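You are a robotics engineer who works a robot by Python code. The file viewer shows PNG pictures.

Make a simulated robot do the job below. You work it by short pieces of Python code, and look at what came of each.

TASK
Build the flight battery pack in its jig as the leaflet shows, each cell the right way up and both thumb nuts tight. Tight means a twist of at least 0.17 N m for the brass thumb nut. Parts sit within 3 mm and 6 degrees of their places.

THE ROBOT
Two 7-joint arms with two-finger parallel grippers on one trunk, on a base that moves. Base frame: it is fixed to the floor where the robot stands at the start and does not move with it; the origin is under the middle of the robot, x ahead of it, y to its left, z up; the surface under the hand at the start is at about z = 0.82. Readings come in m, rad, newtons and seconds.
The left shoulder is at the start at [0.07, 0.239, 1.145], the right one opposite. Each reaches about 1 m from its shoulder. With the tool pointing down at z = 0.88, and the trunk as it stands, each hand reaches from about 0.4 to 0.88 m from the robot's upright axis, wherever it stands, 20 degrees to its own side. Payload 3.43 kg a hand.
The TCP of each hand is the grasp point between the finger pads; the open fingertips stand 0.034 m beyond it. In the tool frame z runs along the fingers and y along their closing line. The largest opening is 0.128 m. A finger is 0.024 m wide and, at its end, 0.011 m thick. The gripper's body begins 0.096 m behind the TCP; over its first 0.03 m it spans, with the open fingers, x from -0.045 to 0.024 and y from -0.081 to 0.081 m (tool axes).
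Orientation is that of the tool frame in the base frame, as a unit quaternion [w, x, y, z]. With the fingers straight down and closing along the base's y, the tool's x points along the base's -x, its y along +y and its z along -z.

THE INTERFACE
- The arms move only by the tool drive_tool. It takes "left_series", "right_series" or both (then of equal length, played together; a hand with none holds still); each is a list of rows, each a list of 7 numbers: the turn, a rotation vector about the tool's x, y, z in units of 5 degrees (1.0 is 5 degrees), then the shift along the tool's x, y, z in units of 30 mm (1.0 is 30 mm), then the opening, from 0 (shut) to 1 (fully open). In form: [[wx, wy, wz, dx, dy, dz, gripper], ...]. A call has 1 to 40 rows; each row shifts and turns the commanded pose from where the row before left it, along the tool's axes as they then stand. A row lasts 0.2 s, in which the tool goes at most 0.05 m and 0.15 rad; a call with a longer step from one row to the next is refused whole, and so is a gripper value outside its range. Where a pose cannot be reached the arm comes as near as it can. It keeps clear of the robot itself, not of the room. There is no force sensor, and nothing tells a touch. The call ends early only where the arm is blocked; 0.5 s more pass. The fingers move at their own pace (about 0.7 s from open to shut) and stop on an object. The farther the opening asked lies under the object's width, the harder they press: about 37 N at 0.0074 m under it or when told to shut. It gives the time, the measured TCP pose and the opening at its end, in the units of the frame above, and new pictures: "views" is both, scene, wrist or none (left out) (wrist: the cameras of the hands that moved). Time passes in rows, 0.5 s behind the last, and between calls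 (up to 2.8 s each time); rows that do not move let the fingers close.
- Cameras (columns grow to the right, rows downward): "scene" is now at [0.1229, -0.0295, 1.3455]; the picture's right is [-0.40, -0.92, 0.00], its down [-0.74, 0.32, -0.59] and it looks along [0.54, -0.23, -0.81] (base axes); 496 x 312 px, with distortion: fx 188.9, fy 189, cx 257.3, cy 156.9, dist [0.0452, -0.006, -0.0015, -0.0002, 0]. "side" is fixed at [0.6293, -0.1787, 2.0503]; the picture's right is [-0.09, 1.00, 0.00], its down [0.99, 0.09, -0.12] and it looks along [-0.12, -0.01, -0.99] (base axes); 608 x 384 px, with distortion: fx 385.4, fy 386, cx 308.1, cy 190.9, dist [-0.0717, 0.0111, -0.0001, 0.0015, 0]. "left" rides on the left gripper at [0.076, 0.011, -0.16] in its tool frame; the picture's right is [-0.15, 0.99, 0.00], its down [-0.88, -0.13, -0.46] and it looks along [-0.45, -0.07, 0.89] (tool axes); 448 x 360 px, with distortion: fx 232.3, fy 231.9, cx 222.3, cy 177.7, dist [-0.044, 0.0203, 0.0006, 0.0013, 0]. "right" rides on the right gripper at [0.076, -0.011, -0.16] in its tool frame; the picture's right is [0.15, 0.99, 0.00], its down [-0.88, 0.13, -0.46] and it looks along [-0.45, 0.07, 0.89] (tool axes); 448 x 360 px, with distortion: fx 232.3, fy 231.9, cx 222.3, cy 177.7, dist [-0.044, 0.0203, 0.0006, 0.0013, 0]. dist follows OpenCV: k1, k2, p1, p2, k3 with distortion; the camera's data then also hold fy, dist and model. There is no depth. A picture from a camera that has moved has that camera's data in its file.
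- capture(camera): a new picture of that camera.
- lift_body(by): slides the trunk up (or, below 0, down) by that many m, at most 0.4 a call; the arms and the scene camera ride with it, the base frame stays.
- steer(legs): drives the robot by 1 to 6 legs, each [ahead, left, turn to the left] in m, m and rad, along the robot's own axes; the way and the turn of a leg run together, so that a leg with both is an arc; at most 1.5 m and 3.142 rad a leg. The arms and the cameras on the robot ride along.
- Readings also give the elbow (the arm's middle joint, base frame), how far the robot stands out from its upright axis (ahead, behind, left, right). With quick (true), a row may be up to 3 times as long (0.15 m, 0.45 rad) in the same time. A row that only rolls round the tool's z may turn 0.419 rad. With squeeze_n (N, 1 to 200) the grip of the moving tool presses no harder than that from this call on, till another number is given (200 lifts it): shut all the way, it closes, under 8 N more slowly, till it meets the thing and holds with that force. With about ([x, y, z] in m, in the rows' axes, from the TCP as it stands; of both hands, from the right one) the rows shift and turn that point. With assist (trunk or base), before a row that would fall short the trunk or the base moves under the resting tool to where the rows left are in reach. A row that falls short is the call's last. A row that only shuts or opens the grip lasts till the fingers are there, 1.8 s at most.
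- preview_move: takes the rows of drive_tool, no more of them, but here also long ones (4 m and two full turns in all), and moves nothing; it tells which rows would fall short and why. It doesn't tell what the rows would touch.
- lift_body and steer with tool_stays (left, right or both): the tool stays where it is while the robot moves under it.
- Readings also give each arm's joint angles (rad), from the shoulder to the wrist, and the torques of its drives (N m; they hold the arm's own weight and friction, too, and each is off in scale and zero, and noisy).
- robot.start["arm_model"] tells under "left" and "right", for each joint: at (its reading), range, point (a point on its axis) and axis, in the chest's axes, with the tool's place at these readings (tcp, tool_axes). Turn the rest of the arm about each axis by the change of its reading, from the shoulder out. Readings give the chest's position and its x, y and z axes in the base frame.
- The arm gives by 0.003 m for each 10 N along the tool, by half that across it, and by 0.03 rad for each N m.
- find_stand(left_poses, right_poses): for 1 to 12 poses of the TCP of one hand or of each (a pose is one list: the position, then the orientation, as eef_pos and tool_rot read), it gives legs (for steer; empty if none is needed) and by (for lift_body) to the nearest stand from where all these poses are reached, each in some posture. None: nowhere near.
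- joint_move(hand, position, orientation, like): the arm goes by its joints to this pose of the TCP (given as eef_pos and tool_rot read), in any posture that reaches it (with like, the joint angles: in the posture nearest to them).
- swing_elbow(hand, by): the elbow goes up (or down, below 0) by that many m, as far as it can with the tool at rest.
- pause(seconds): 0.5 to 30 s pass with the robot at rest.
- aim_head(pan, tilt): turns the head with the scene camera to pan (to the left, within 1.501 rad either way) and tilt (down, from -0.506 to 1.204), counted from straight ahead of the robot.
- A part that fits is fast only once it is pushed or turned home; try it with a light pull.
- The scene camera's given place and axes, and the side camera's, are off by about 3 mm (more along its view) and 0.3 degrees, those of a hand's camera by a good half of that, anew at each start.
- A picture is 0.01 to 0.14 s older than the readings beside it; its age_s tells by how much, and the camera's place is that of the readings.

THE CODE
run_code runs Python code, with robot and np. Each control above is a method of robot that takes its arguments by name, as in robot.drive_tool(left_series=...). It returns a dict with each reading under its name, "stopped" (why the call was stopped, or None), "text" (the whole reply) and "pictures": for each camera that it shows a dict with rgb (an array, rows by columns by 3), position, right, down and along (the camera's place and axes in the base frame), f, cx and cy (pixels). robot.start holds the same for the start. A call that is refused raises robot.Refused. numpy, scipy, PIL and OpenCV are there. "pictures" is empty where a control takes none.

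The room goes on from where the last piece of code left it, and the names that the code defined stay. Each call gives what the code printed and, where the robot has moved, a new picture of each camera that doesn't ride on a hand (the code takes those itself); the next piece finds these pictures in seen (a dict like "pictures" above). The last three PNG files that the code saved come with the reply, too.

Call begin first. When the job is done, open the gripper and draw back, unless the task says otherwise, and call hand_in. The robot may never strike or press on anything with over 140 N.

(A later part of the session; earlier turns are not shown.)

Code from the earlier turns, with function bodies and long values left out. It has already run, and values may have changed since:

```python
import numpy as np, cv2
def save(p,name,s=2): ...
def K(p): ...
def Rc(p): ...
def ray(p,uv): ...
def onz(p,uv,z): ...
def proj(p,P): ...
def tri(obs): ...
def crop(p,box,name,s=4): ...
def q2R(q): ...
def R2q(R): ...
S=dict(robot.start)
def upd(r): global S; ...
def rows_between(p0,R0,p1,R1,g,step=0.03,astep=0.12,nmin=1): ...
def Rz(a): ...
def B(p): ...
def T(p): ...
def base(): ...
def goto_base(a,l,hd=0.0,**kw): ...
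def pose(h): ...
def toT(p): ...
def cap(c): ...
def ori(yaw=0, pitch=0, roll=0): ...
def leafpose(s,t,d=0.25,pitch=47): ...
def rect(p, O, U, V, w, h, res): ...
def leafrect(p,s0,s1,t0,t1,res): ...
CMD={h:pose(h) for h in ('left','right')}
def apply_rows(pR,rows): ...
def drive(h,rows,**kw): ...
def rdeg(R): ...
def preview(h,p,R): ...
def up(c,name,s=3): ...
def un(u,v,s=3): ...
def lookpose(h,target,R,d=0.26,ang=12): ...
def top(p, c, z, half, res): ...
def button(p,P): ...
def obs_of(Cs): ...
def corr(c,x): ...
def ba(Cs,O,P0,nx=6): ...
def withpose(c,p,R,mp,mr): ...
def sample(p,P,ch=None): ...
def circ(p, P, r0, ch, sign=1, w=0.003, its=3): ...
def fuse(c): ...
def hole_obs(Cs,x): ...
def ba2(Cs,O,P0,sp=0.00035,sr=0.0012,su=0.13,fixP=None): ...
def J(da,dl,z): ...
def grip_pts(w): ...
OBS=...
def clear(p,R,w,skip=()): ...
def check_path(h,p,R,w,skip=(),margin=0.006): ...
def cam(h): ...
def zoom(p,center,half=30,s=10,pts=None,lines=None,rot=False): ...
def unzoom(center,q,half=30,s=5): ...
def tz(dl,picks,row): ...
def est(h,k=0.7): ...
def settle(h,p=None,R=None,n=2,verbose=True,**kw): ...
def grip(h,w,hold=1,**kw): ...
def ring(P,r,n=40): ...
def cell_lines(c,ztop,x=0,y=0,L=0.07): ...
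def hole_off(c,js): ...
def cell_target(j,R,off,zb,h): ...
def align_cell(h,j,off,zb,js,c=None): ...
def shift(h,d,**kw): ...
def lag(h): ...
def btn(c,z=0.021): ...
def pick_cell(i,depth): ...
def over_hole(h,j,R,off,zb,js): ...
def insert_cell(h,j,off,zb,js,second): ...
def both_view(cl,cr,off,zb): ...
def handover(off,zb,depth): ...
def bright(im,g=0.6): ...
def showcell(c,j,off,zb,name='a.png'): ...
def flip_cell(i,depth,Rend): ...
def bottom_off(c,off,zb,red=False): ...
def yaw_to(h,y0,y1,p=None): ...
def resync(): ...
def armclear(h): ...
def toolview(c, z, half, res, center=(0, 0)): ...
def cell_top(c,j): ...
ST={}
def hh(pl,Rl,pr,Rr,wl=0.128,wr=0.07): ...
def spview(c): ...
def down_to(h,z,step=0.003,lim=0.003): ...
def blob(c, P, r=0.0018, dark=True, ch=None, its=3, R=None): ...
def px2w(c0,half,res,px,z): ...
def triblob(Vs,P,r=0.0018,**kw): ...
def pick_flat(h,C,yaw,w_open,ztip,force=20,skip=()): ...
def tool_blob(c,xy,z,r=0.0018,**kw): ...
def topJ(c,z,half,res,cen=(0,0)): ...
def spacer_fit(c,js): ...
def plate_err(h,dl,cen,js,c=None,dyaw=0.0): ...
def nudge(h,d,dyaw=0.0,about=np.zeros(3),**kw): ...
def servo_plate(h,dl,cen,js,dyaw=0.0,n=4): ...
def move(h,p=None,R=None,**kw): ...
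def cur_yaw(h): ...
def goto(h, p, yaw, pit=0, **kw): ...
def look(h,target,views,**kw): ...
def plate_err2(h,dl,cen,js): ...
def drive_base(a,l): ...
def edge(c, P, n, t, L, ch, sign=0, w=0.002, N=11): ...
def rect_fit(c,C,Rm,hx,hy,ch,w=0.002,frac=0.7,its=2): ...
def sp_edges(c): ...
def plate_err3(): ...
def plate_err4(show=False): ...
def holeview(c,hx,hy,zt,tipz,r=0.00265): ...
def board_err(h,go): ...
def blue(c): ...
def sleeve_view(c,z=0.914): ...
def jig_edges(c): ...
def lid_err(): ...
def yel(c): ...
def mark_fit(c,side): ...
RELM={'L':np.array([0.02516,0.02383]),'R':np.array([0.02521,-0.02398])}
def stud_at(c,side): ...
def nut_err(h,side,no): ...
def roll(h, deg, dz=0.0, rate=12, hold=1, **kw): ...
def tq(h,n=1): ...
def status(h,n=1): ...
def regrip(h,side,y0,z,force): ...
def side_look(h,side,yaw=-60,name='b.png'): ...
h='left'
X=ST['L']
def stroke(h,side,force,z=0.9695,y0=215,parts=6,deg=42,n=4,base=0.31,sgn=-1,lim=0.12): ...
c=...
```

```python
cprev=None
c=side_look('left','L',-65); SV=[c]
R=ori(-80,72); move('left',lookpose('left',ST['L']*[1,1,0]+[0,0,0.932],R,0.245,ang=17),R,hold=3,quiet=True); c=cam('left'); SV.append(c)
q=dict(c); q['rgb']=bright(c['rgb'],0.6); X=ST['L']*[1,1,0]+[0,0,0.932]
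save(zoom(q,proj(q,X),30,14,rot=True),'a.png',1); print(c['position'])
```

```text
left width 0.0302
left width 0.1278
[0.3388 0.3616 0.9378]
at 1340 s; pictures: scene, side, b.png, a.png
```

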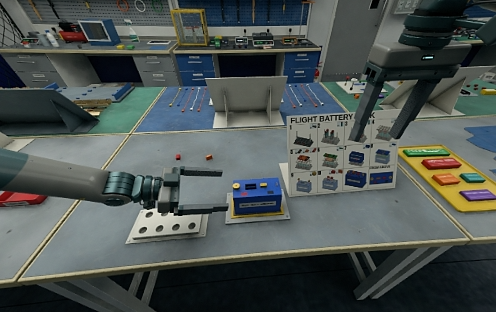

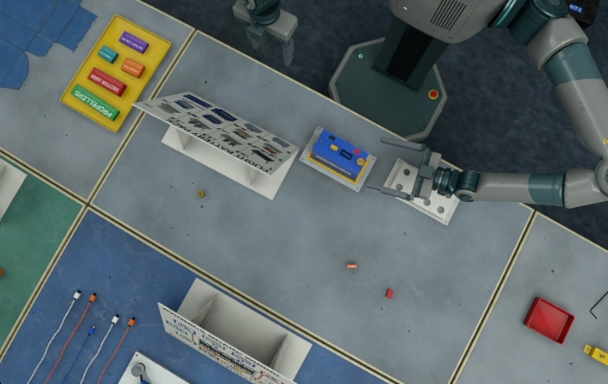

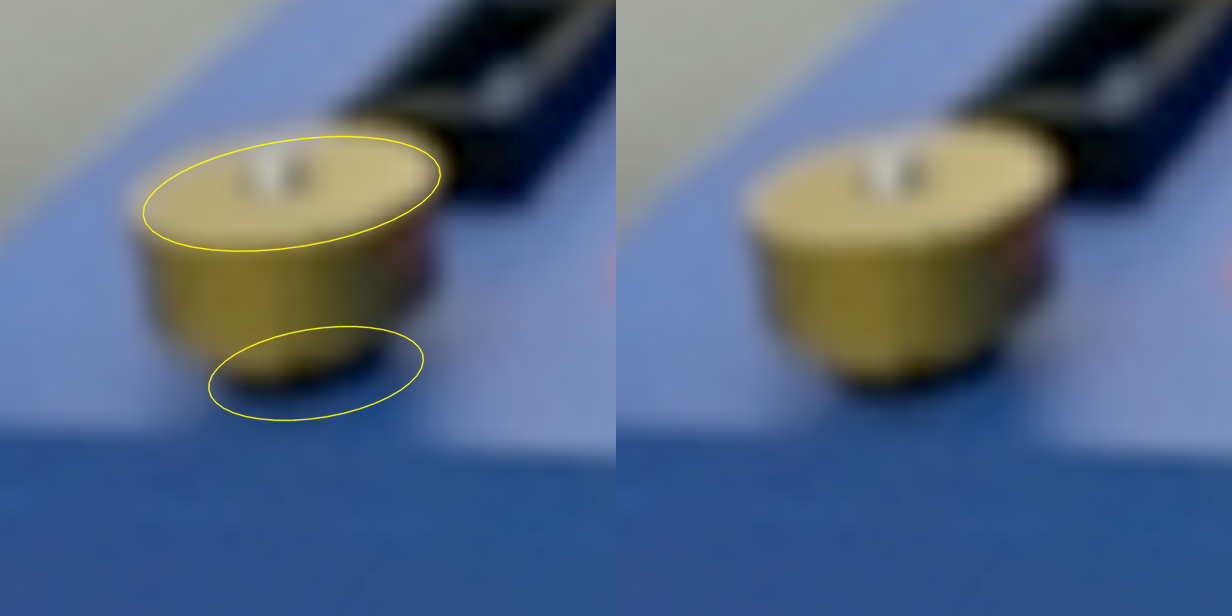

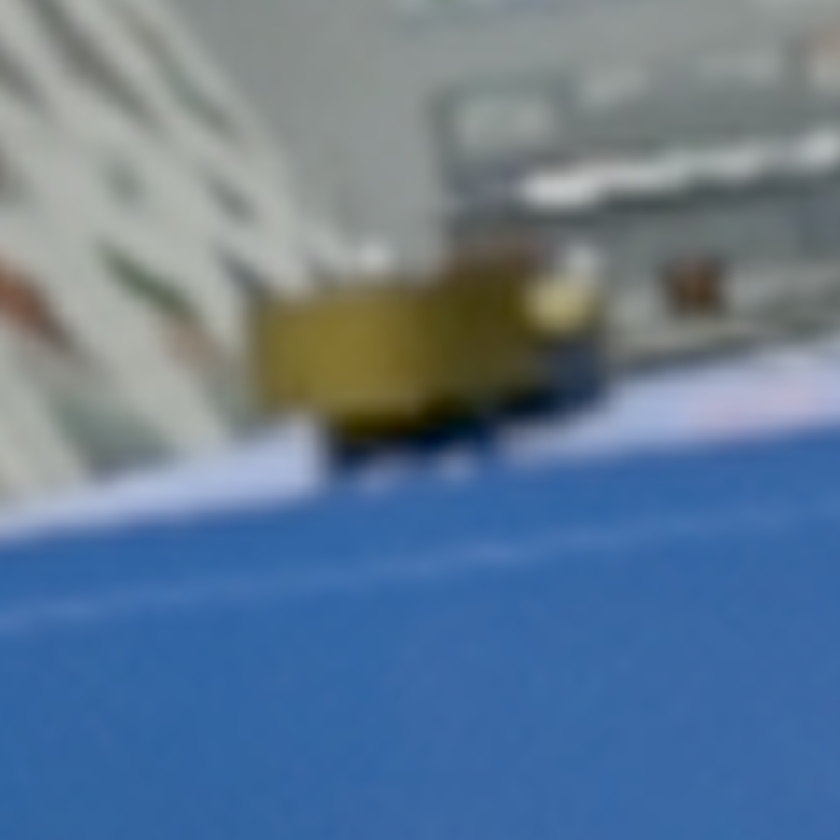

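```python
h='left'; X=ST['L']
move(h,[X[0]-0.02,X[1]+0.05,1.04],ori(-40,20),quiet=True); goto(h,[X[0],X[1],1.0],100,g=0.03/0.128)
regrip(h,'L',150,0.9680,22)
print(tq(h,6))
for i in range(6):
    roll(h,15,hold=0,rate=15); v=tq(h,4); c=cam(h); t=-(np.array(v)-0.31)
    print('  yaw %.0f z %.4f twist %.2f'%(cur_yaw(h),c['tcp'][2],t.mean()),np.round(t,2),np.round((c['tcp']-CMD[h][0])*1000,1),np.round(rdeg(c['Rt']@CMD[h][1].T),2),S[h+'_gripper_width'])
    if t.mean()>0.25: break
save(toolview(c,0.0274,(0.03,0.03),0.0001),'a.png',1)
```

```text
left width 0.0329
left width 0.0211
  yaw 150 j7 0.79 z 0.9661 lag [-0.2  1.5 -1.9] [ 0.18  0.35 -0.17] tq [0.34] 0.34 w 0.0211
   nut in hand [ 0.1 -7.7 23.1]
[0.34, 0.47, 0.38, 0.46, 0.33, 0.17]
  yaw 135 z 0.9659 twist 0.08 [0.15 0.12 0.01 0.02] [-0.4  1.9 -2.1] [0.34 0.09 0.18] 0.0212
  yaw 120 z 0.9661 twist 0.01 [ 0.06  0.04 -0.14  0.07] [-0.5  2.3 -1.9] [0.28 0.14 0.04] 0.0212
  yaw 105 z 0.9664 twist 0.13 [0.13 0.14 0.13 0.12] [ 0.6  2.9 -1.6] [ 0.44  0.03 -0.03] 0.021
  yaw 90 z 0.9663 twist -0.02 [-0.01 -0.04 -0.04 -0.01] [-0.6  1.9 -1.7] [ 0.25 -0.05 -0.18] 0.0209
  yaw 75 z 0.9665 twist 0.07 [0.1  0.03 0.02 0.13] [ 0.9  2.9 -1.5] [0.48 0.04 0.15] 0.0208
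  yaw 60 z 0.9663 twist 0.10 [0.21 0.13 0.04 0.03] [ 0.7  2.2 -1.7] [0.17 0.17 0.06] 0.0209
at 1374 s; pictures: scene, side, a.png
```

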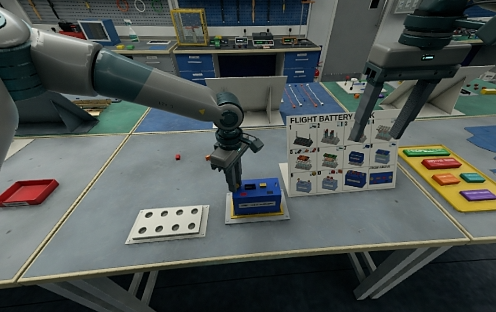

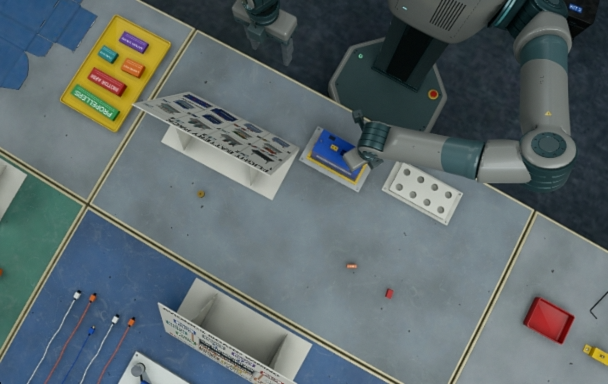

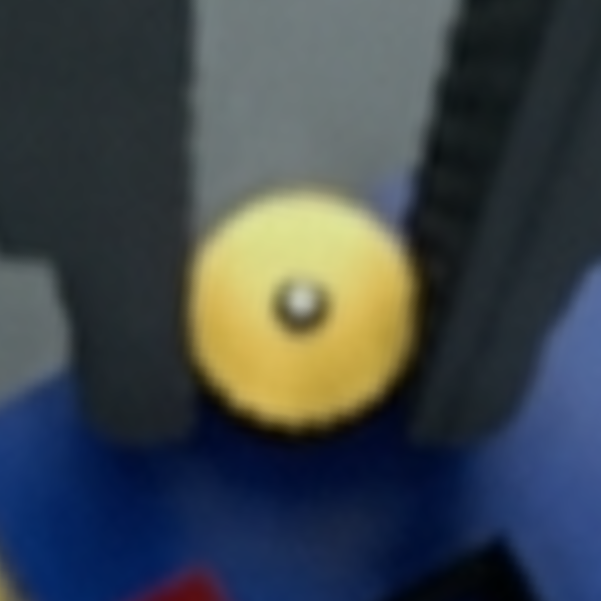

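```python
def fast_series(h,n,deg=23.5):
    V=[];Y=[]
    for i in range(n):
        roll(h,deg,hold=0,rate=24); a=S[h+'_joint torques'][6]; j=S[h+'_joint angles'][6]; y=rdeg(pose(h)[1]@CMD[h][1].T)[2]
        upd(robot.pause(seconds=0.5)); V.append((a,S[h+'_joint torques'][6])); Y.append((j-S[h+'_joint angles'][6],y))
    V=np.array(V); Y=np.array(Y); print('  first',V[:,0],V[:,0].mean().round(3),'later',V[:,1].mean().round(3),'j7 still to go',Y[:,0].round(3),'yaw lag',Y[:,1].mean().round(2)); return V
h='left'
grip(h,0.030); shift(h,[0,0,0.9785-CMD[h][0][2]]); roll(h,cur_yaw(h)-215,rate=20)
print('free'); V0=fast_series(h,10)
regrip(h,'L',215,0.9690,22)
print('22 N'); V1=fast_series(h,10); status(h)
```

```text
left width 0.0299
free
  first [0.29 0.35 0.26 0.28 0.23 0.35 0.21 0.41 0.28 0.23] 0.289 later 0.393 j7 still to go [ 0.002 -0.006 -0.002 -0.002  0.    -0.002 -0.001 -0.002 -0.002 -0.002] yaw lag -0.26
left width 0.0299
left width 0.021
  yaw 215 j7 1.94 z 0.9697 lag [0.6 0.3 0.7] [-0.21 -0.19  0.05] tq [0.24] 0.24 w 0.021
   nut in hand [ 0.5 -0.8 26.7]
22 N
  first [0.17 0.14 0.28 0.25 0.33 0.19 0.24 0.29 0.18 0.37] 0.244 later 0.268 j7 still to go [0.004 0.    0.003 0.002 0.    0.003 0.001 0.001 0.001 0.004] yaw lag 0.27
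  yaw -20 j7 -2.03 z 0.9700 lag [0.6 0.7 1. ] [0.11 0.02 0.26] tq [0.24] 0.24 w 0.021
at 1411 s; pictures: scene, side
```

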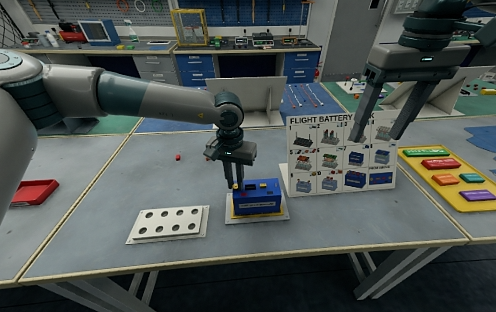

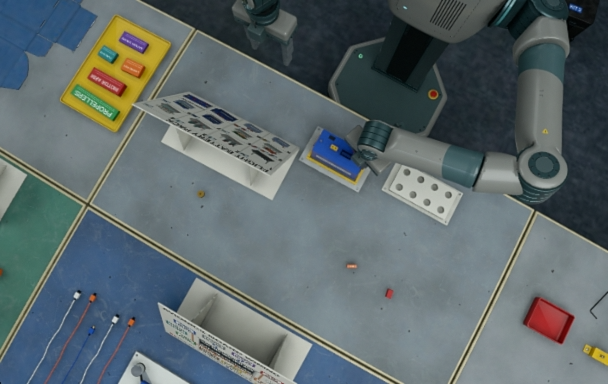

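```python
h='left'
regrip(h,'L',215,0.9685,200); print(tq(h,6))
print('full'); V2=fast_series(h,10); c=status(h,8)
save(toolview(c,0.0274,(0.03,0.03),0.0001),'a.png',1)
```

```text
left width 0.0298
left width 0.0206
  yaw 215 j7 1.94 z 0.9708 lag [-0.3  0.6  2.3] [ 0.03 -0.25  0.17] tq [0.32] 0.32 w 0.0206
   nut in hand [-0.1 -3.2 27.8]
[0.32, 0.29, 0.16, 0.35, 0.36, 0.24]
full
  first [0.2  0.03 0.14 0.04 0.19 0.12 0.03 0.17 0.06 0.07] 0.105 later 0.216 j7 still to go [0.005 0.006 0.005 0.004 0.005 0.005 0.005 0.004 0.005 0.004] yaw lag 0.51
  yaw -20 j7 -2.03 z 0.9678 lag [ 0.4  1.  -0.7] [ 0.12 -0.34 -0.04] tq [0.24, 0.2, 0.3, 0.25, 0.26, 0.18, 0.27, 0.24] 0.242 w 0.0206
at 1440 s; pictures: scene, side, a.png
```

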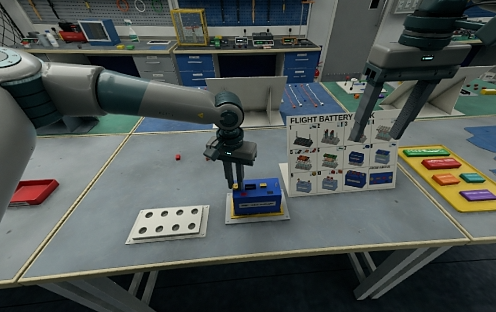

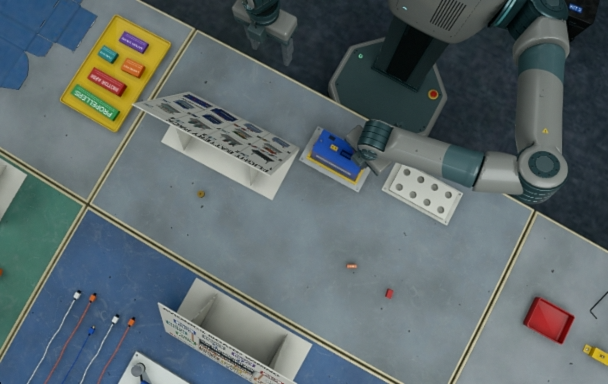

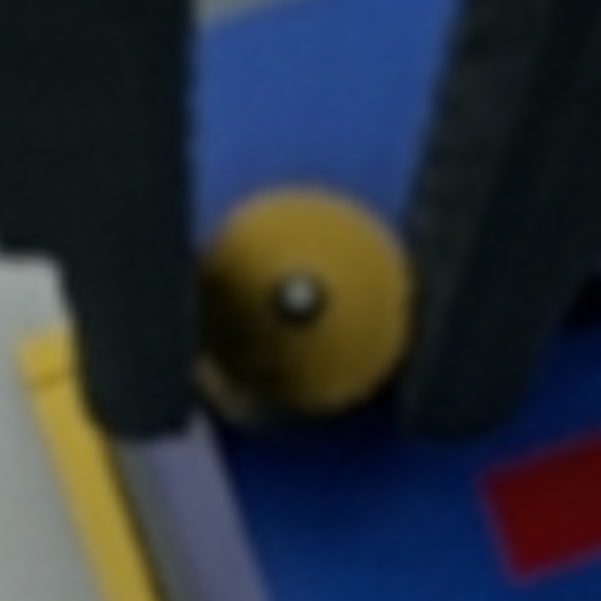

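```python
import inspect
h='left'
c=regrip(h,'L',215,0.9690,200)
V=fast_series(h,10)
c=status(h)
c=side_look(h,'L',-50)
```

```text
left width 0.0293
left width 0.021
  yaw 215 j7 1.94 z 0.9700 lag [-0.5  0.8  1. ] [-0.   -0.26  0.21] tq [0.48] 0.48 w 0.021
   nut in hand [-4.7 -8.6 27. ]
  first [0.1  0.12 0.19 0.03 0.11 0.06 0.13 0.05 0.08 0.06] 0.093 later 0.209 j7 still to go [0.001 0.004 0.002 0.004 0.004 0.003 0.002 0.005 0.003 0.003] yaw lag 0.35
  yaw -20 j7 -2.03 z 0.9692 lag [0.2 0.9 0.2] [-0.15 -0.16  0.3 ] tq [0.35] 0.35 w 0.0209
left width 0.03
left width 0.128
at 1467 s; pictures: scene, side, b.png
```

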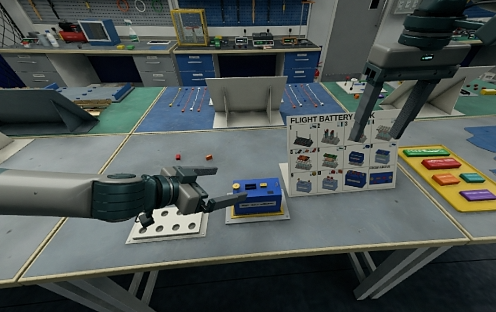

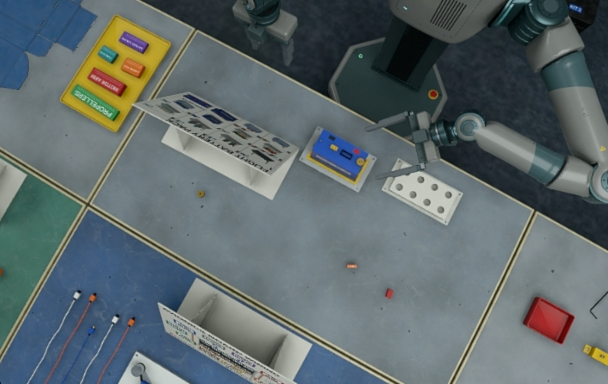

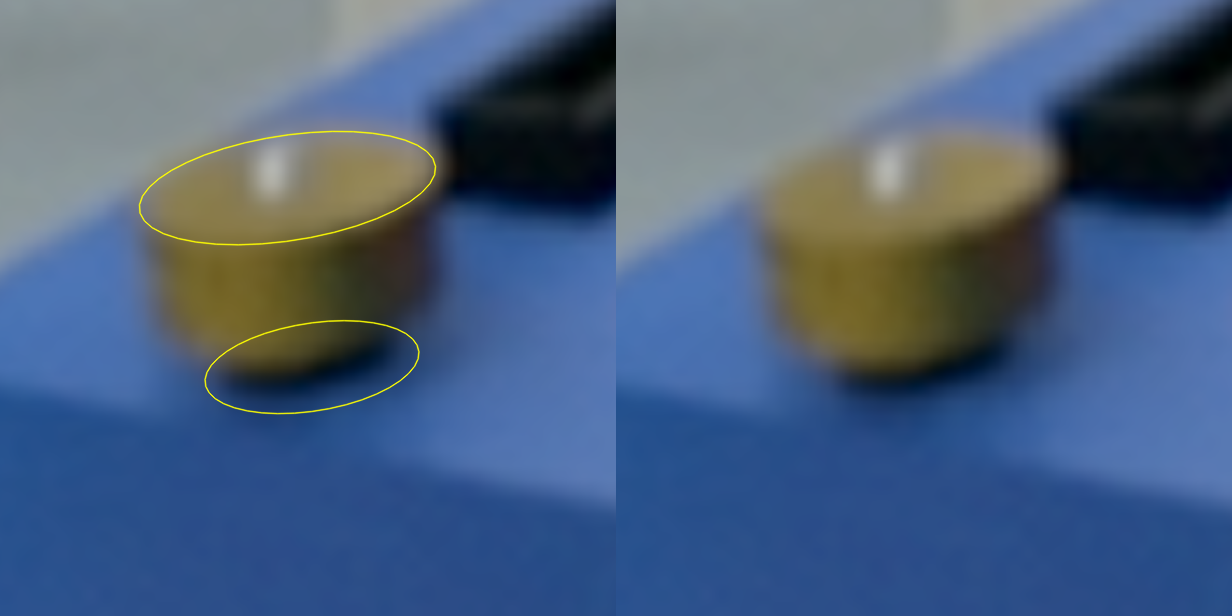

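```python
h='left'
print(CMD[h][0], cur_yaw(h))
shift(h,[0,0,0.12])
goto(h,[0.36,0.20,1.16],0,0,g=0.4)
upd(robot.lift_body(by=0.10)); resync()
print(CMD['left'][0],CMD['right'][0],T(S['chest position']),base())
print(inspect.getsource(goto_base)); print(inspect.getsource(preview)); print(OBS.keys() if hasattr(OBS,'keys') else OBS)
print(S['text'] if 'text' in S else S.keys())
```

```text
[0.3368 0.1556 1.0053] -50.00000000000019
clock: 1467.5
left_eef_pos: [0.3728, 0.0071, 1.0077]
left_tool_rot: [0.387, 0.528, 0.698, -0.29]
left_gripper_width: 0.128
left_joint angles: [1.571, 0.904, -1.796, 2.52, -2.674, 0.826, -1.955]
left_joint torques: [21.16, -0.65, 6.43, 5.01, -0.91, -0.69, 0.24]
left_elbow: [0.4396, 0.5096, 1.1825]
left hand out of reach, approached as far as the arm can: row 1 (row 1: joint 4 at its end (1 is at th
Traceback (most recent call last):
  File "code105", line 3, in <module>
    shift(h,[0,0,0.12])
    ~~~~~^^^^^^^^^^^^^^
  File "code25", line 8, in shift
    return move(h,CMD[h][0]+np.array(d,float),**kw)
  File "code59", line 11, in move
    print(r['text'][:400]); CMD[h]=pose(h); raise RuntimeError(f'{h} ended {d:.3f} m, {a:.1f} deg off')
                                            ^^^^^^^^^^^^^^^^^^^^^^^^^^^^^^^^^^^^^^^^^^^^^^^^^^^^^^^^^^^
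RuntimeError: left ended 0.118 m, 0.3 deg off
at 1467 s; pictures: scene, side
```

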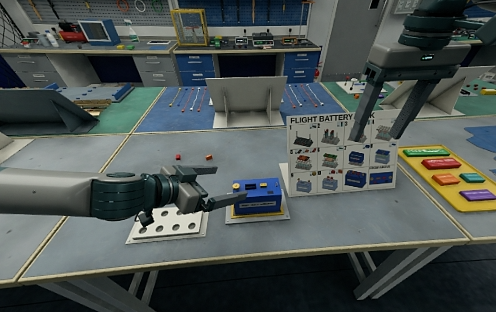

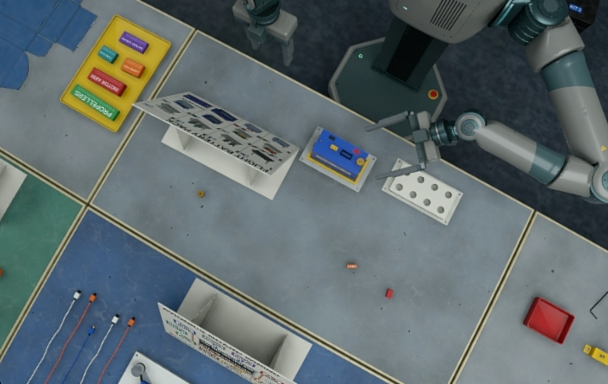

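```python
h='left'
move(h,[0.39,0.14,1.06],ori(-40,20),quiet=True)
goto(h,[0.42,0.20,1.13],0,0,g=0.4)
upd(robot.lift_body(by=0.10)); resync()
print(CMD['left'][0],CMD['right'][0],T(S['chest position']),base())
print(OBS.keys() if hasattr(OBS,'keys') else OBS)
print(S['left_joint angles'],S['right_joint angles'])
```

```text
[0.4193 0.1993 1.2284] [ 0.3018 -0.1999  1.2972] [-0.1624  0.0913  1.2917] [-0.1708  0.0899 -0.4653]
dict_keys(['table', 'studL', 'studR', 'carrier', 'rack', 'incells', 'stand', 'strut', 'spacer'])
[2.138, 0.461, -1.923, 1.71, -1.082, 1.433, -2.012] [2.119, 0.951, -1.564, 2.028, -1.075, 1.824, -2.007]
at 1473 s; pictures: scene, side
```

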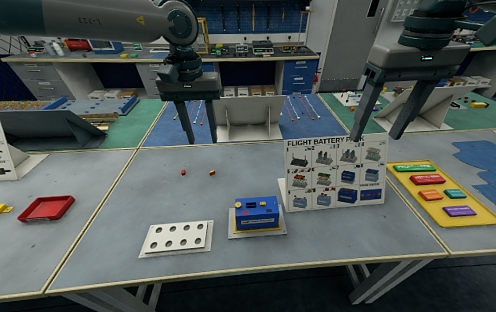

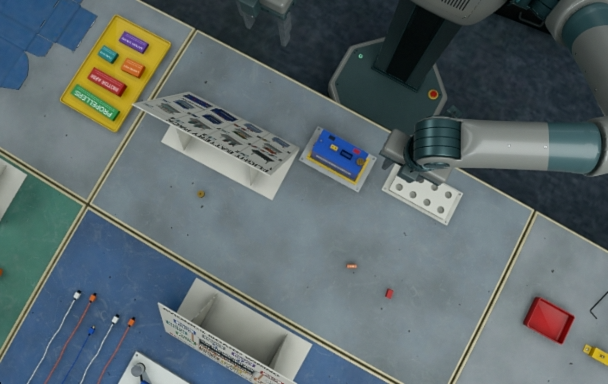

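```python
print(OBS)
drive_base(0.03,-0.20)
print(CMD['left'][0],CMD['right'][0],base())
N2=np.array([0.686,-0.29,0.834])
goto('left',[0.70,-0.25,1.12],90,0,g=0.036/0.128,hold=3)
armclear('left')
c=cam('left'); save(c['rgb'],'a.png',2)
print(S['left_joint angles'])
```

```text
{'table': ([0.2, -3, 0.5], [1.9, 3, 0.82]), 'studL': ([0.378, 0.117, 0.82], [0.386, 0.127, 0.943]), 'studR': ([0.378, -0.017, 0.82], [0.386, -0.007, 0.943]), 'carrier': ([0.345, -0.025, 0.82], [0.418, 0.135, 0.859]), 'rack': ([0.285, 0.23, 0.82], [0.4, 0.46, 0.84]), 'incells': ([0.356, 0.001, 0.82], [0.407, 0.109, 0.9065]), 'stand': ([0.41, -0.5, 0.82], [0.61, -0.06, 0.835]), 'strut': ([0.45, -0.46, 0.82], [0.6, -0.1, 0.95]), 'spacer': ([0.345, -0.023, 0.82], [0.419, 0.132, 0.937])}
base [ 0.0318 -0.2025  0.165 ]
[ 0.6199 -0.0874  1.2297] [ 0.5036 -0.4875  1.2981] [ 0.0318 -0.2025  0.165 ]
  elbow [0.4973 0.0091 1.4588] wrist [ 0.699  -0.2512  1.3551] axis to leaflet 0.293
[2.012, -0.016, -2.171, 1.246, -0.92, 1.208, -0.572]
at 1479 s; pictures: scene, side, a.png
```

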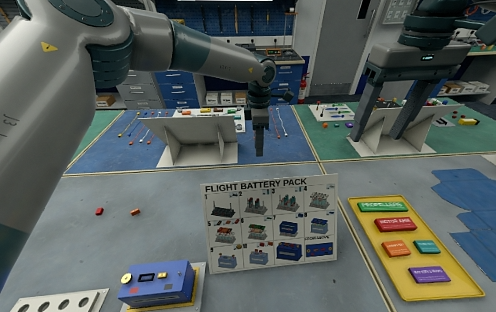

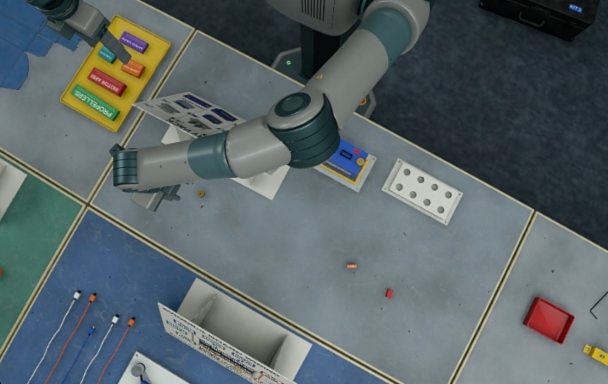

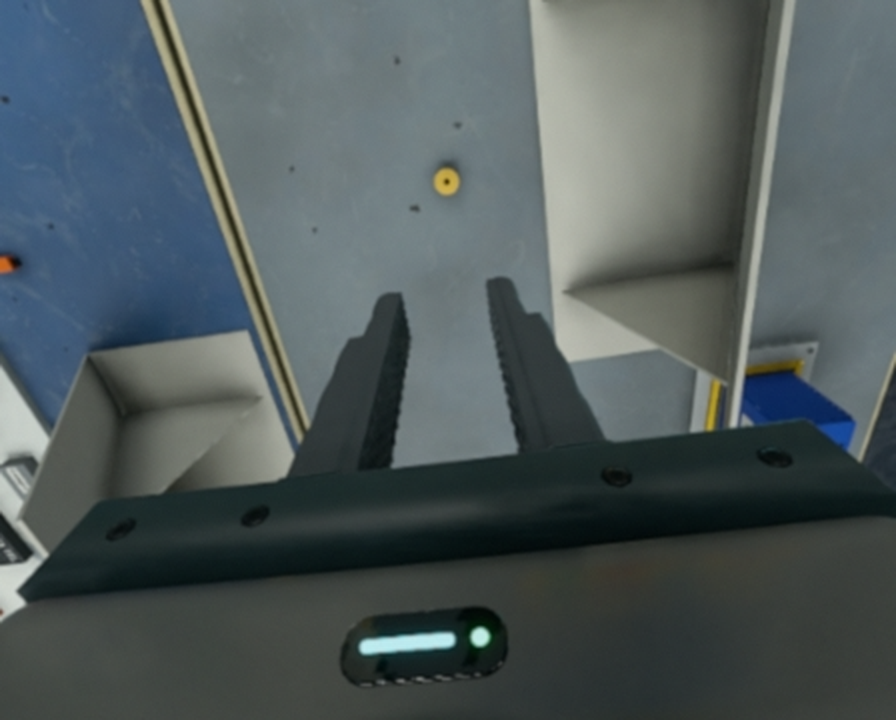

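```python
h='left'
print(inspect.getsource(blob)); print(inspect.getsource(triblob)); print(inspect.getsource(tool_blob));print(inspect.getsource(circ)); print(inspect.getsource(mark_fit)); print(RELM)
N2=onz(c,[223,90.5],0.834); print(N2)
VN2=[c]
goto(h,[N2[0],N2[1],1.12],180,0)
move(h,[N2[0],N2[1],1.02],quiet=True,hold=2); armclear(h); VN2.append(cam(h))
move(h,[N2[0],N2[1],0.94],quiet=True,hold=3); armclear(h); VN2.append(cam(h))
save(np.hstack([top(v,N2,0.834,0.025,0.0001) for v in VN2]),'a.png',1)
```

```text
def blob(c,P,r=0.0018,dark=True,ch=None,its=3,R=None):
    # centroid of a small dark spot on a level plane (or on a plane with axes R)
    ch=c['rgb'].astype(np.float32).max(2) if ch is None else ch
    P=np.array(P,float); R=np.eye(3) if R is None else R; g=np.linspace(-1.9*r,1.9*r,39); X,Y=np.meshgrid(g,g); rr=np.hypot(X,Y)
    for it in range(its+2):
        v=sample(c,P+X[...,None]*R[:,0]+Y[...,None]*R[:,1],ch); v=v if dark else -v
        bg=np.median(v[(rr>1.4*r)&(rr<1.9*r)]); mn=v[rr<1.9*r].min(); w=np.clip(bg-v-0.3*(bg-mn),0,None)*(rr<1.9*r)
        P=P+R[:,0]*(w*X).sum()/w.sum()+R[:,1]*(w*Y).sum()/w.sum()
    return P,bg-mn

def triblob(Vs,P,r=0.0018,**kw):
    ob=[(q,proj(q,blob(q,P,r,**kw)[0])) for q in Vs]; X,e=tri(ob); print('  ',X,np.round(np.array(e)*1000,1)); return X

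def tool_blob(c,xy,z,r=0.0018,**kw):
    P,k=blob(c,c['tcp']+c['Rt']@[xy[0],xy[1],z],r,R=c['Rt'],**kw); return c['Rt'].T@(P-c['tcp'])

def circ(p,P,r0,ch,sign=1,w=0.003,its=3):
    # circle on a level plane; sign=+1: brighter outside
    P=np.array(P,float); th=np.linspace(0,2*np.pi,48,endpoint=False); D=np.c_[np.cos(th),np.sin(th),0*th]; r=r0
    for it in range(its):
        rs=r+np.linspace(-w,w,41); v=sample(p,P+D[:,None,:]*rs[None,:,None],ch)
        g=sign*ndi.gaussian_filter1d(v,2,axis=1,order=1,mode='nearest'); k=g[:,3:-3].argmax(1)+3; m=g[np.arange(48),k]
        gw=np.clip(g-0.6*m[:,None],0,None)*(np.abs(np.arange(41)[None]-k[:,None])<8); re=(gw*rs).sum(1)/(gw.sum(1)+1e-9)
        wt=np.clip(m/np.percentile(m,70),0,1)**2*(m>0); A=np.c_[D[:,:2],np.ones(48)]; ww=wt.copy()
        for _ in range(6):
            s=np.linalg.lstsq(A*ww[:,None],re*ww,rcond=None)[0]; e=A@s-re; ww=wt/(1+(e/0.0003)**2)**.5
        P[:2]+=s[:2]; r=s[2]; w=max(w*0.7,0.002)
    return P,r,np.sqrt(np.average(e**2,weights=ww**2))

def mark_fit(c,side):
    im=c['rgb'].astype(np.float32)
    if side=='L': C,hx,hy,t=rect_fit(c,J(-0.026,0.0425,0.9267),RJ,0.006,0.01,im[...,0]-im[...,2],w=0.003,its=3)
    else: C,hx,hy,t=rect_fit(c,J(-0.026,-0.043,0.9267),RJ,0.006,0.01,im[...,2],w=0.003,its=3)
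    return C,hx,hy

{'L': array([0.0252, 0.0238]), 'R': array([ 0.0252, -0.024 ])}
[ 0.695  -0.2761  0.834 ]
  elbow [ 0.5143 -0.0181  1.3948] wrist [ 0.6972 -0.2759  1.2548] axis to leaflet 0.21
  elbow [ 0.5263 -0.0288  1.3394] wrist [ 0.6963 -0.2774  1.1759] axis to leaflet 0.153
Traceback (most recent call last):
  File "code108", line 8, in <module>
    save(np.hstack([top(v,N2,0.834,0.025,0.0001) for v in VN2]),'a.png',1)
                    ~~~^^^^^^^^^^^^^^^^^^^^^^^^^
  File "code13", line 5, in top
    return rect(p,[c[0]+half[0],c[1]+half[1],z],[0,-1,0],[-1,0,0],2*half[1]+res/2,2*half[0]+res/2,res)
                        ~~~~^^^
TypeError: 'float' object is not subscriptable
at 1485 s; pictures: scene, side
```

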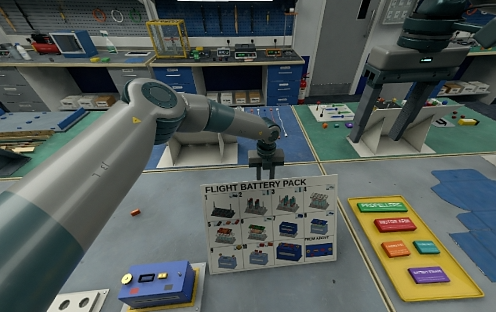

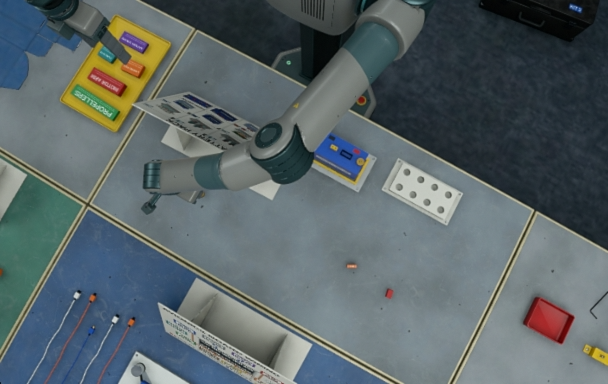

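```python
save(np.hstack([top(v,N2,0.834,(0.02,0.02),0.0001) for v in VN2]),'a.png',1)
for v in VN2: print(blob(v,N2,0.002))
X=triblob(VN2,N2,0.002)
save(VN2[-1]['rgb'],'b.png',2)
```

```text
(array([ 0.6951, -0.2763,  0.834 ]), np.float32(95.403175))
(array([ 0.6957, -0.2756,  0.834 ]), np.float32(86.02131))
(array([ 0.6953, -0.2757,  0.834 ]), np.float32(82.65576))
   [ 0.6951 -0.2758  0.8323] [0.4 0.3 0.3]
at 1485 s; pictures: a.png, b.png
```

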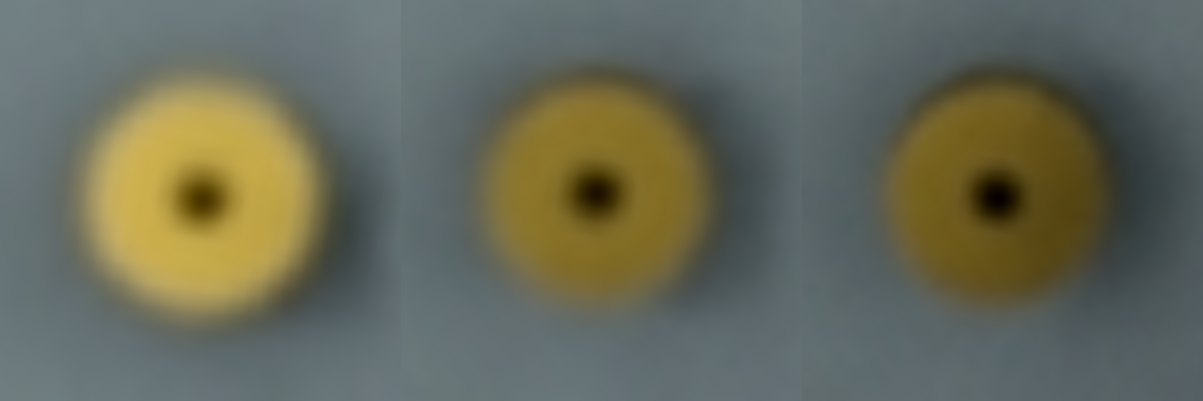

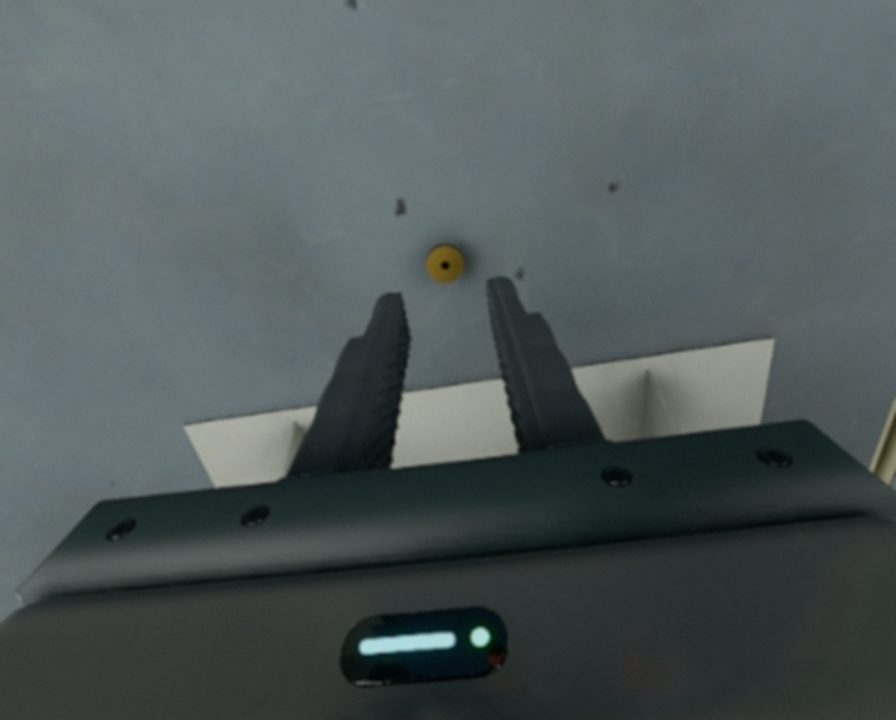

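```python
N2=np.array([0.6953,-0.2757,0.834])
move(h,[N2[0],N2[1],0.895],quiet=True,hold=1); d=armclear(h)
assert d>0.11
z,cs=pick_flat(h,N2,180,0.036,0.8265,force=25)
print(z); armclear(h)
c=cs[-1]
print(np.round(tool_blob(c,(0,0),z-0.834,r=0.002)*1000,2))
save(np.hstack([toolview(q,z-0.834,0.02,0.0001) if False else zoom(q,proj(q,q['tcp']+q['Rt']@[0,0,z-0.834]),35,6) for q in cs]),'a.png',1)
```

```text
elbow [ 0.5267 -0.0262  1.2927] wrist [ 0.697  -0.2758  1.1312] axis to leaflet 0.121
  left off [ 0.2  0.1 -0.6] [-0.47 -0.19  0.08]
  left now [ 0.6953 -0.277   0.8611] [-0.  -1.3  0.6] [ 0.2  -0.24  0.09] w 0.0357
left width 0.0211
  lag mm [-0.  -0.2  0.5] [0.43 0.14 0.15] z 0.861 w 0.0211
0.8608492632690403
  elbow [ 0.5305 -0.0212  1.3133] wrist [ 0.6953 -0.2767  1.1611] axis to leaflet 0.14
[-4.5  -1.22 26.85]
at 1494 s; pictures: scene, side, a.png
```

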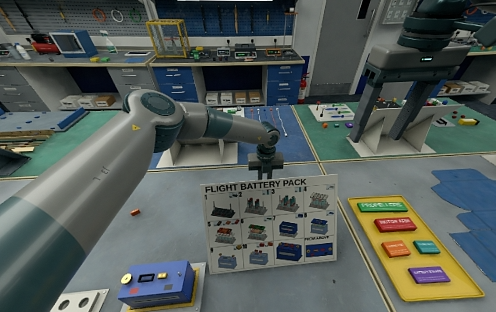

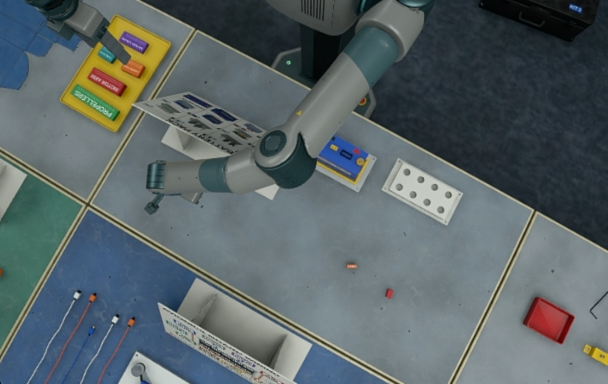

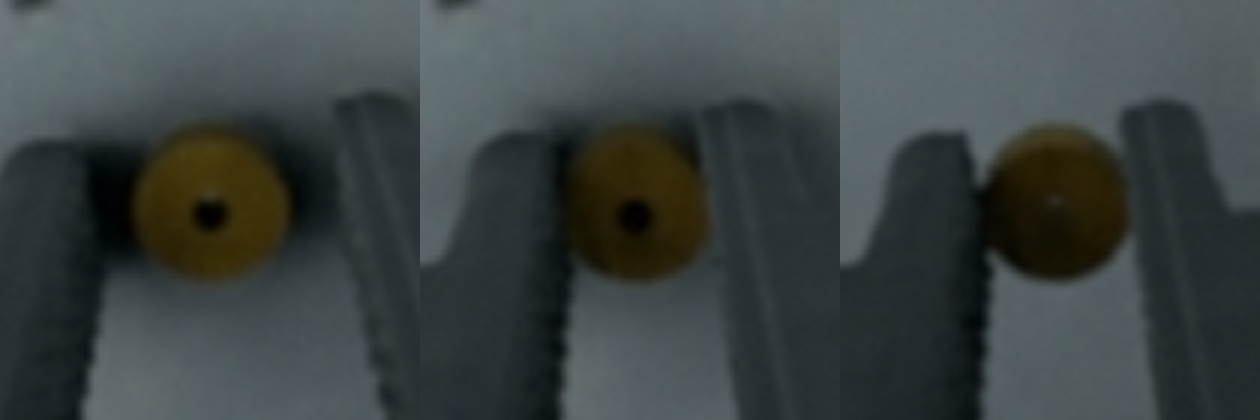

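```python
o1=tool_blob(cs[1],(0,0),z-0.834,r=0.002); print(np.round(o1*1000,2))
c=cs[2]; im=c['rgb'].astype(np.float32)
P,r,e=circ(c,c['tcp']+c['Rt']@[0,0,z-0.834],0.011,im[...,2]-im[...,0]); print(np.round(c['Rt'].T@(P-c['tcp'])*1000,2),r,e)
c=cs[1]; im=c['rgb'].astype(np.float32)
P,r,e=circ(c,c['tcp']+c['Rt']@[0,0,z-0.834],0.011,im[...,2]-im[...,0]); print(np.round(c['Rt'].T@(P-c['tcp'])*1000,2),r,e)
move(h,[0.695,-0.276,1.08],quiet=True)
goto(h,[0.70,-0.22,1.20],150,0)
goto(h,[0.60,-0.13,1.22],90,0)
drive_base(-0.171,-0.04)
upd(robot.lift_body(by=-0.10)); resync()
print(CMD['left'][0],CMD['right'][0],T(S['chest position']),base(),S['left_gripper_width'])
```

```text
[-0.86 -0.1  26.85]
[ 1.18 -0.52 26.85] 0.011474016103653065 0.00031612568065025534
[ 0.18 -0.11 26.85] 0.011069031118268206 0.00028492658569570793
base [-0.1723 -0.036   0.4514]
[0.3931 0.0337 1.1199] [ 0.2998 -0.3258  1.1992] [-0.167  -0.0395  1.1955] [-0.1722 -0.0361  0.4514] 0.0211
at 1505 s; pictures: scene, side
```

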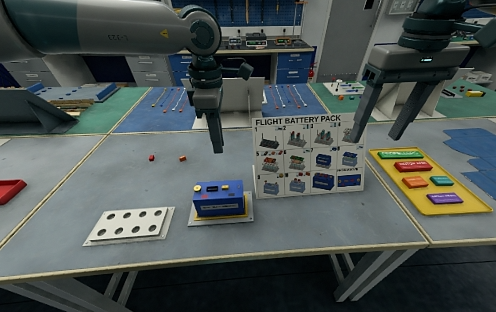

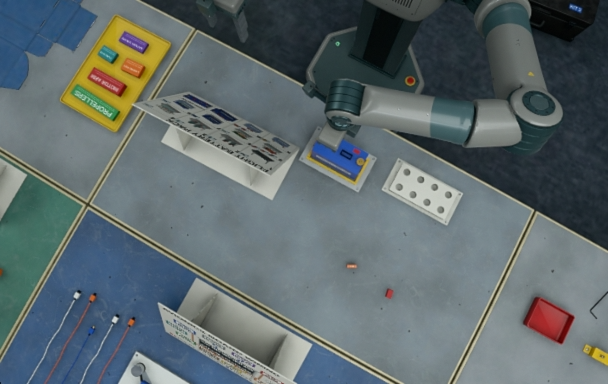

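```python
no2=np.array([-0.0003,-0.0001,z-0.82]); print(no2)
VR=[]
for yaw,p in ((90,[0.381,0.025,1.005]),(135,[0.355,0.015,1.005]),(180,[0.345,-0.0114,1.005]),(0,[0.417,-0.0114,1.005])):
    goto(h,p,yaw,0,hold=3); VR.append(cam(h))
save(np.vstack([np.hstack([top(v,ST['R']+[-0.008,-0.005,0],zz,(0.03,0.03),0.0002) for v in VR]) for zz in (0.9432,0.9267)]),'a.png',1)
for v in VR:
    try: print(stud_at(v,'R'))
    except Exception as e: print(e)
```

```text
[-0.0003 -0.0001  0.0408]
(array([ 0.381 , -0.0115,  0.9432]), (np.float64(0.0056502436242796775), np.float64(0.009574792288446203)))
(array([ 0.3807, -0.0131,  0.9432]), (np.float64(0.005660557950248536), np.float64(0.008994371798328793)))
(array([ 0.381 , -0.0111,  0.9432]), (np.float64(0.005748661266492869), np.float64(0.009698877926129027)))
(array([ 0.3802, -0.0113,  0.9432]), (np.float64(0.00575875731578858), np.float64(0.009781714506877573)))
at 1516 s; pictures: scene, side, a.png
```

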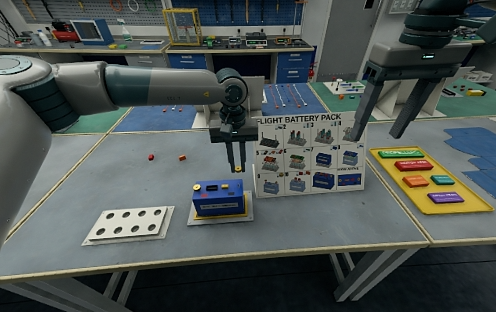

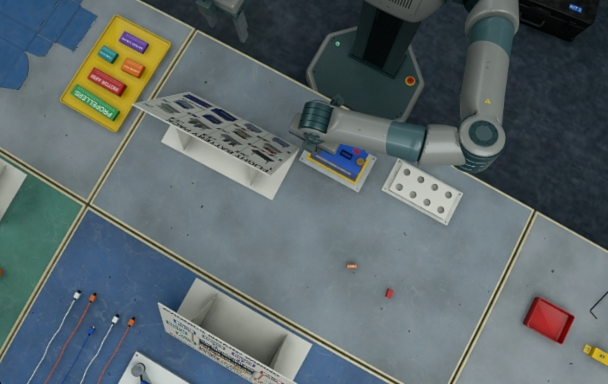

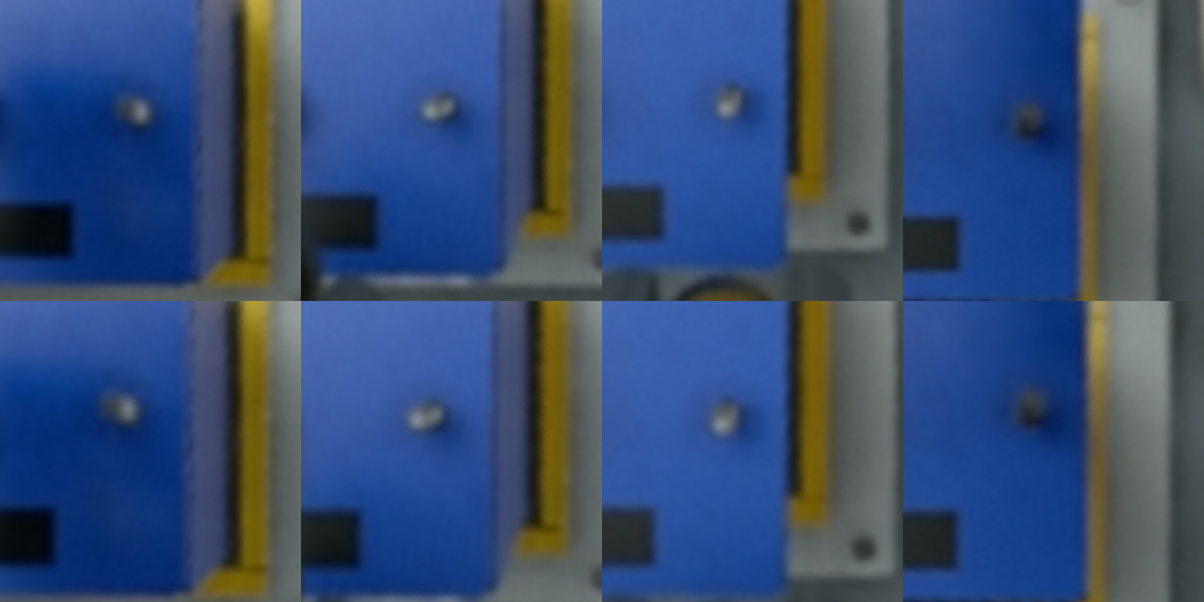

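```python
ST['R']=np.array([0.3807,-0.0115,0.9432])
R=ori(0,0); p=ST['R']+[0,0,0.003]-R@no2
move(h,p+[0,0,0.012],R,quiet=True,skip=('studR','spacer'))
c=settle(h,p,R,n=2,skip=('studR','spacer'),step=0.005)
e,c=nut_err(h,'R',no2)
im=c['rgb'].astype(np.float32)
P,r,er=circ(c,c['tcp']+c['Rt']@[0,0,z-0.834],0.011,im[...,2]-im[...,0]); print(np.round(c['Rt'].T@(P-c['tcp'])*1000,2),r,er)
q=dict(c); q['rgb']=bright(c['rgb'],0.7)
save(zoom(q,proj(q,ST['R']+[-0.005,0,0]),45,9,lines=[ring(ST['R'],0.002),ring(c['tcp']+c['Rt']@(no2-[0,0,0.014]),0.011),ring(c['tcp']+c['Rt']@(no2-[0,0,0.014]),0.002)]),'a.png',1)
```

```text
left off [ 0.9 -0.6 -0. ] [ 0.07  0.04 -0.14]
  left off [ 0.2 -0.5  0.1] [ 0.1   0.03 -0.14]
  left now [ 0.3806 -0.0119  0.9873] [ 0.2 -0.5  0.2] [ 0.1   0.03 -0.15] w 0.0211
  stud [ 0.3803 -0.0111  0.9432] [0.0058 0.0098] need [-0.56  0.82 -3.22]
[-0.23 -0.03 26.85] 0.010956455842408884 0.00021387237955392712
at 1519 s; pictures: scene, side, a.png
```

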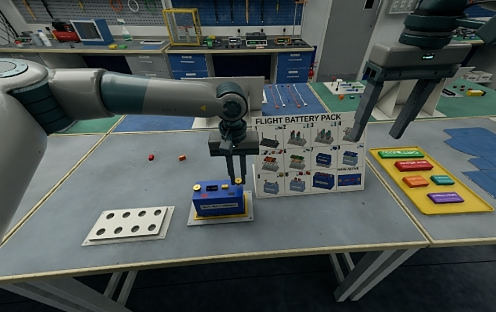

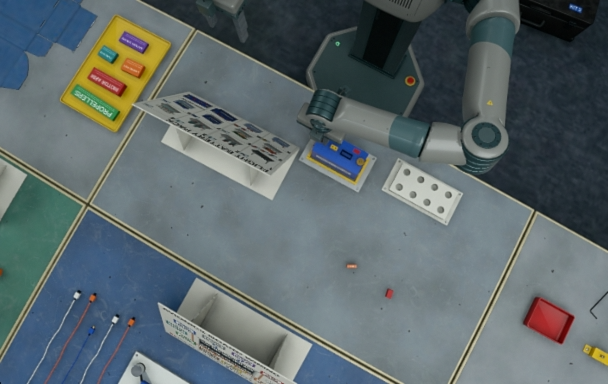

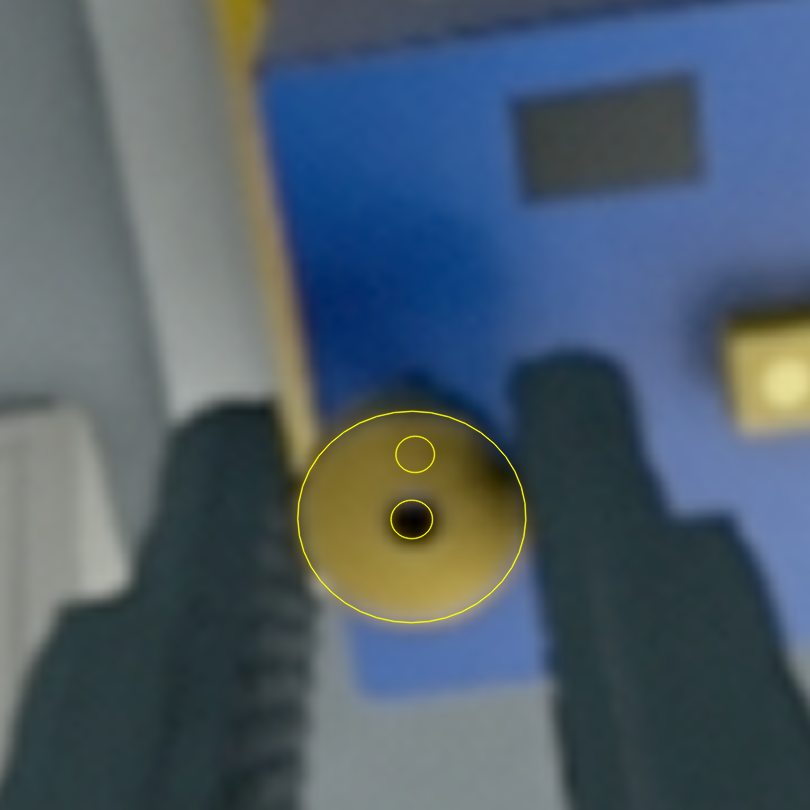

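```python
nudge(h,[-0.0003,0.0007,0]); e,c=nut_err(h,'R',no2)
if np.abs(e[:2]).max()<0.0007:
    for zz in (0.9835,0.980,0.976):
        c,ok=down_to(h,zz,step=0.002,lim=0.002); nut_err(h,'R',no2)
        if not ok: break
```

```text
  stud [ 0.3807 -0.0113  0.9432] [0.0057 0.0097] need [ 0.1   0.54 -2.91]
  lag mm [ 0.1 -0.2  0.1] [-0.36  0.08  0.39] z 0.9836 w 0.0211
  stud [ 0.381  -0.0108  0.9432] [0.0058 0.0098] need [0.5  0.45 0.41]
  lag mm [-0.2 -0.7 -0.4] [-0.34  0.1   0.34] z 0.9796 w 0.0211
  stud [ 0.3804 -0.0114  0.9432] [0.0058 0.0097] need [0.29 0.33 4.43]
  lag mm [-0.8 -0.8  0.8] [-0.34  0.05  0.38] z 0.9768 w 0.0211
  stud [ 0.3808 -0.0117  0.9432] [0.0058 0.0098] need [1.22 0.16 7.29]
at 1522 s; pictures: scene, side
```

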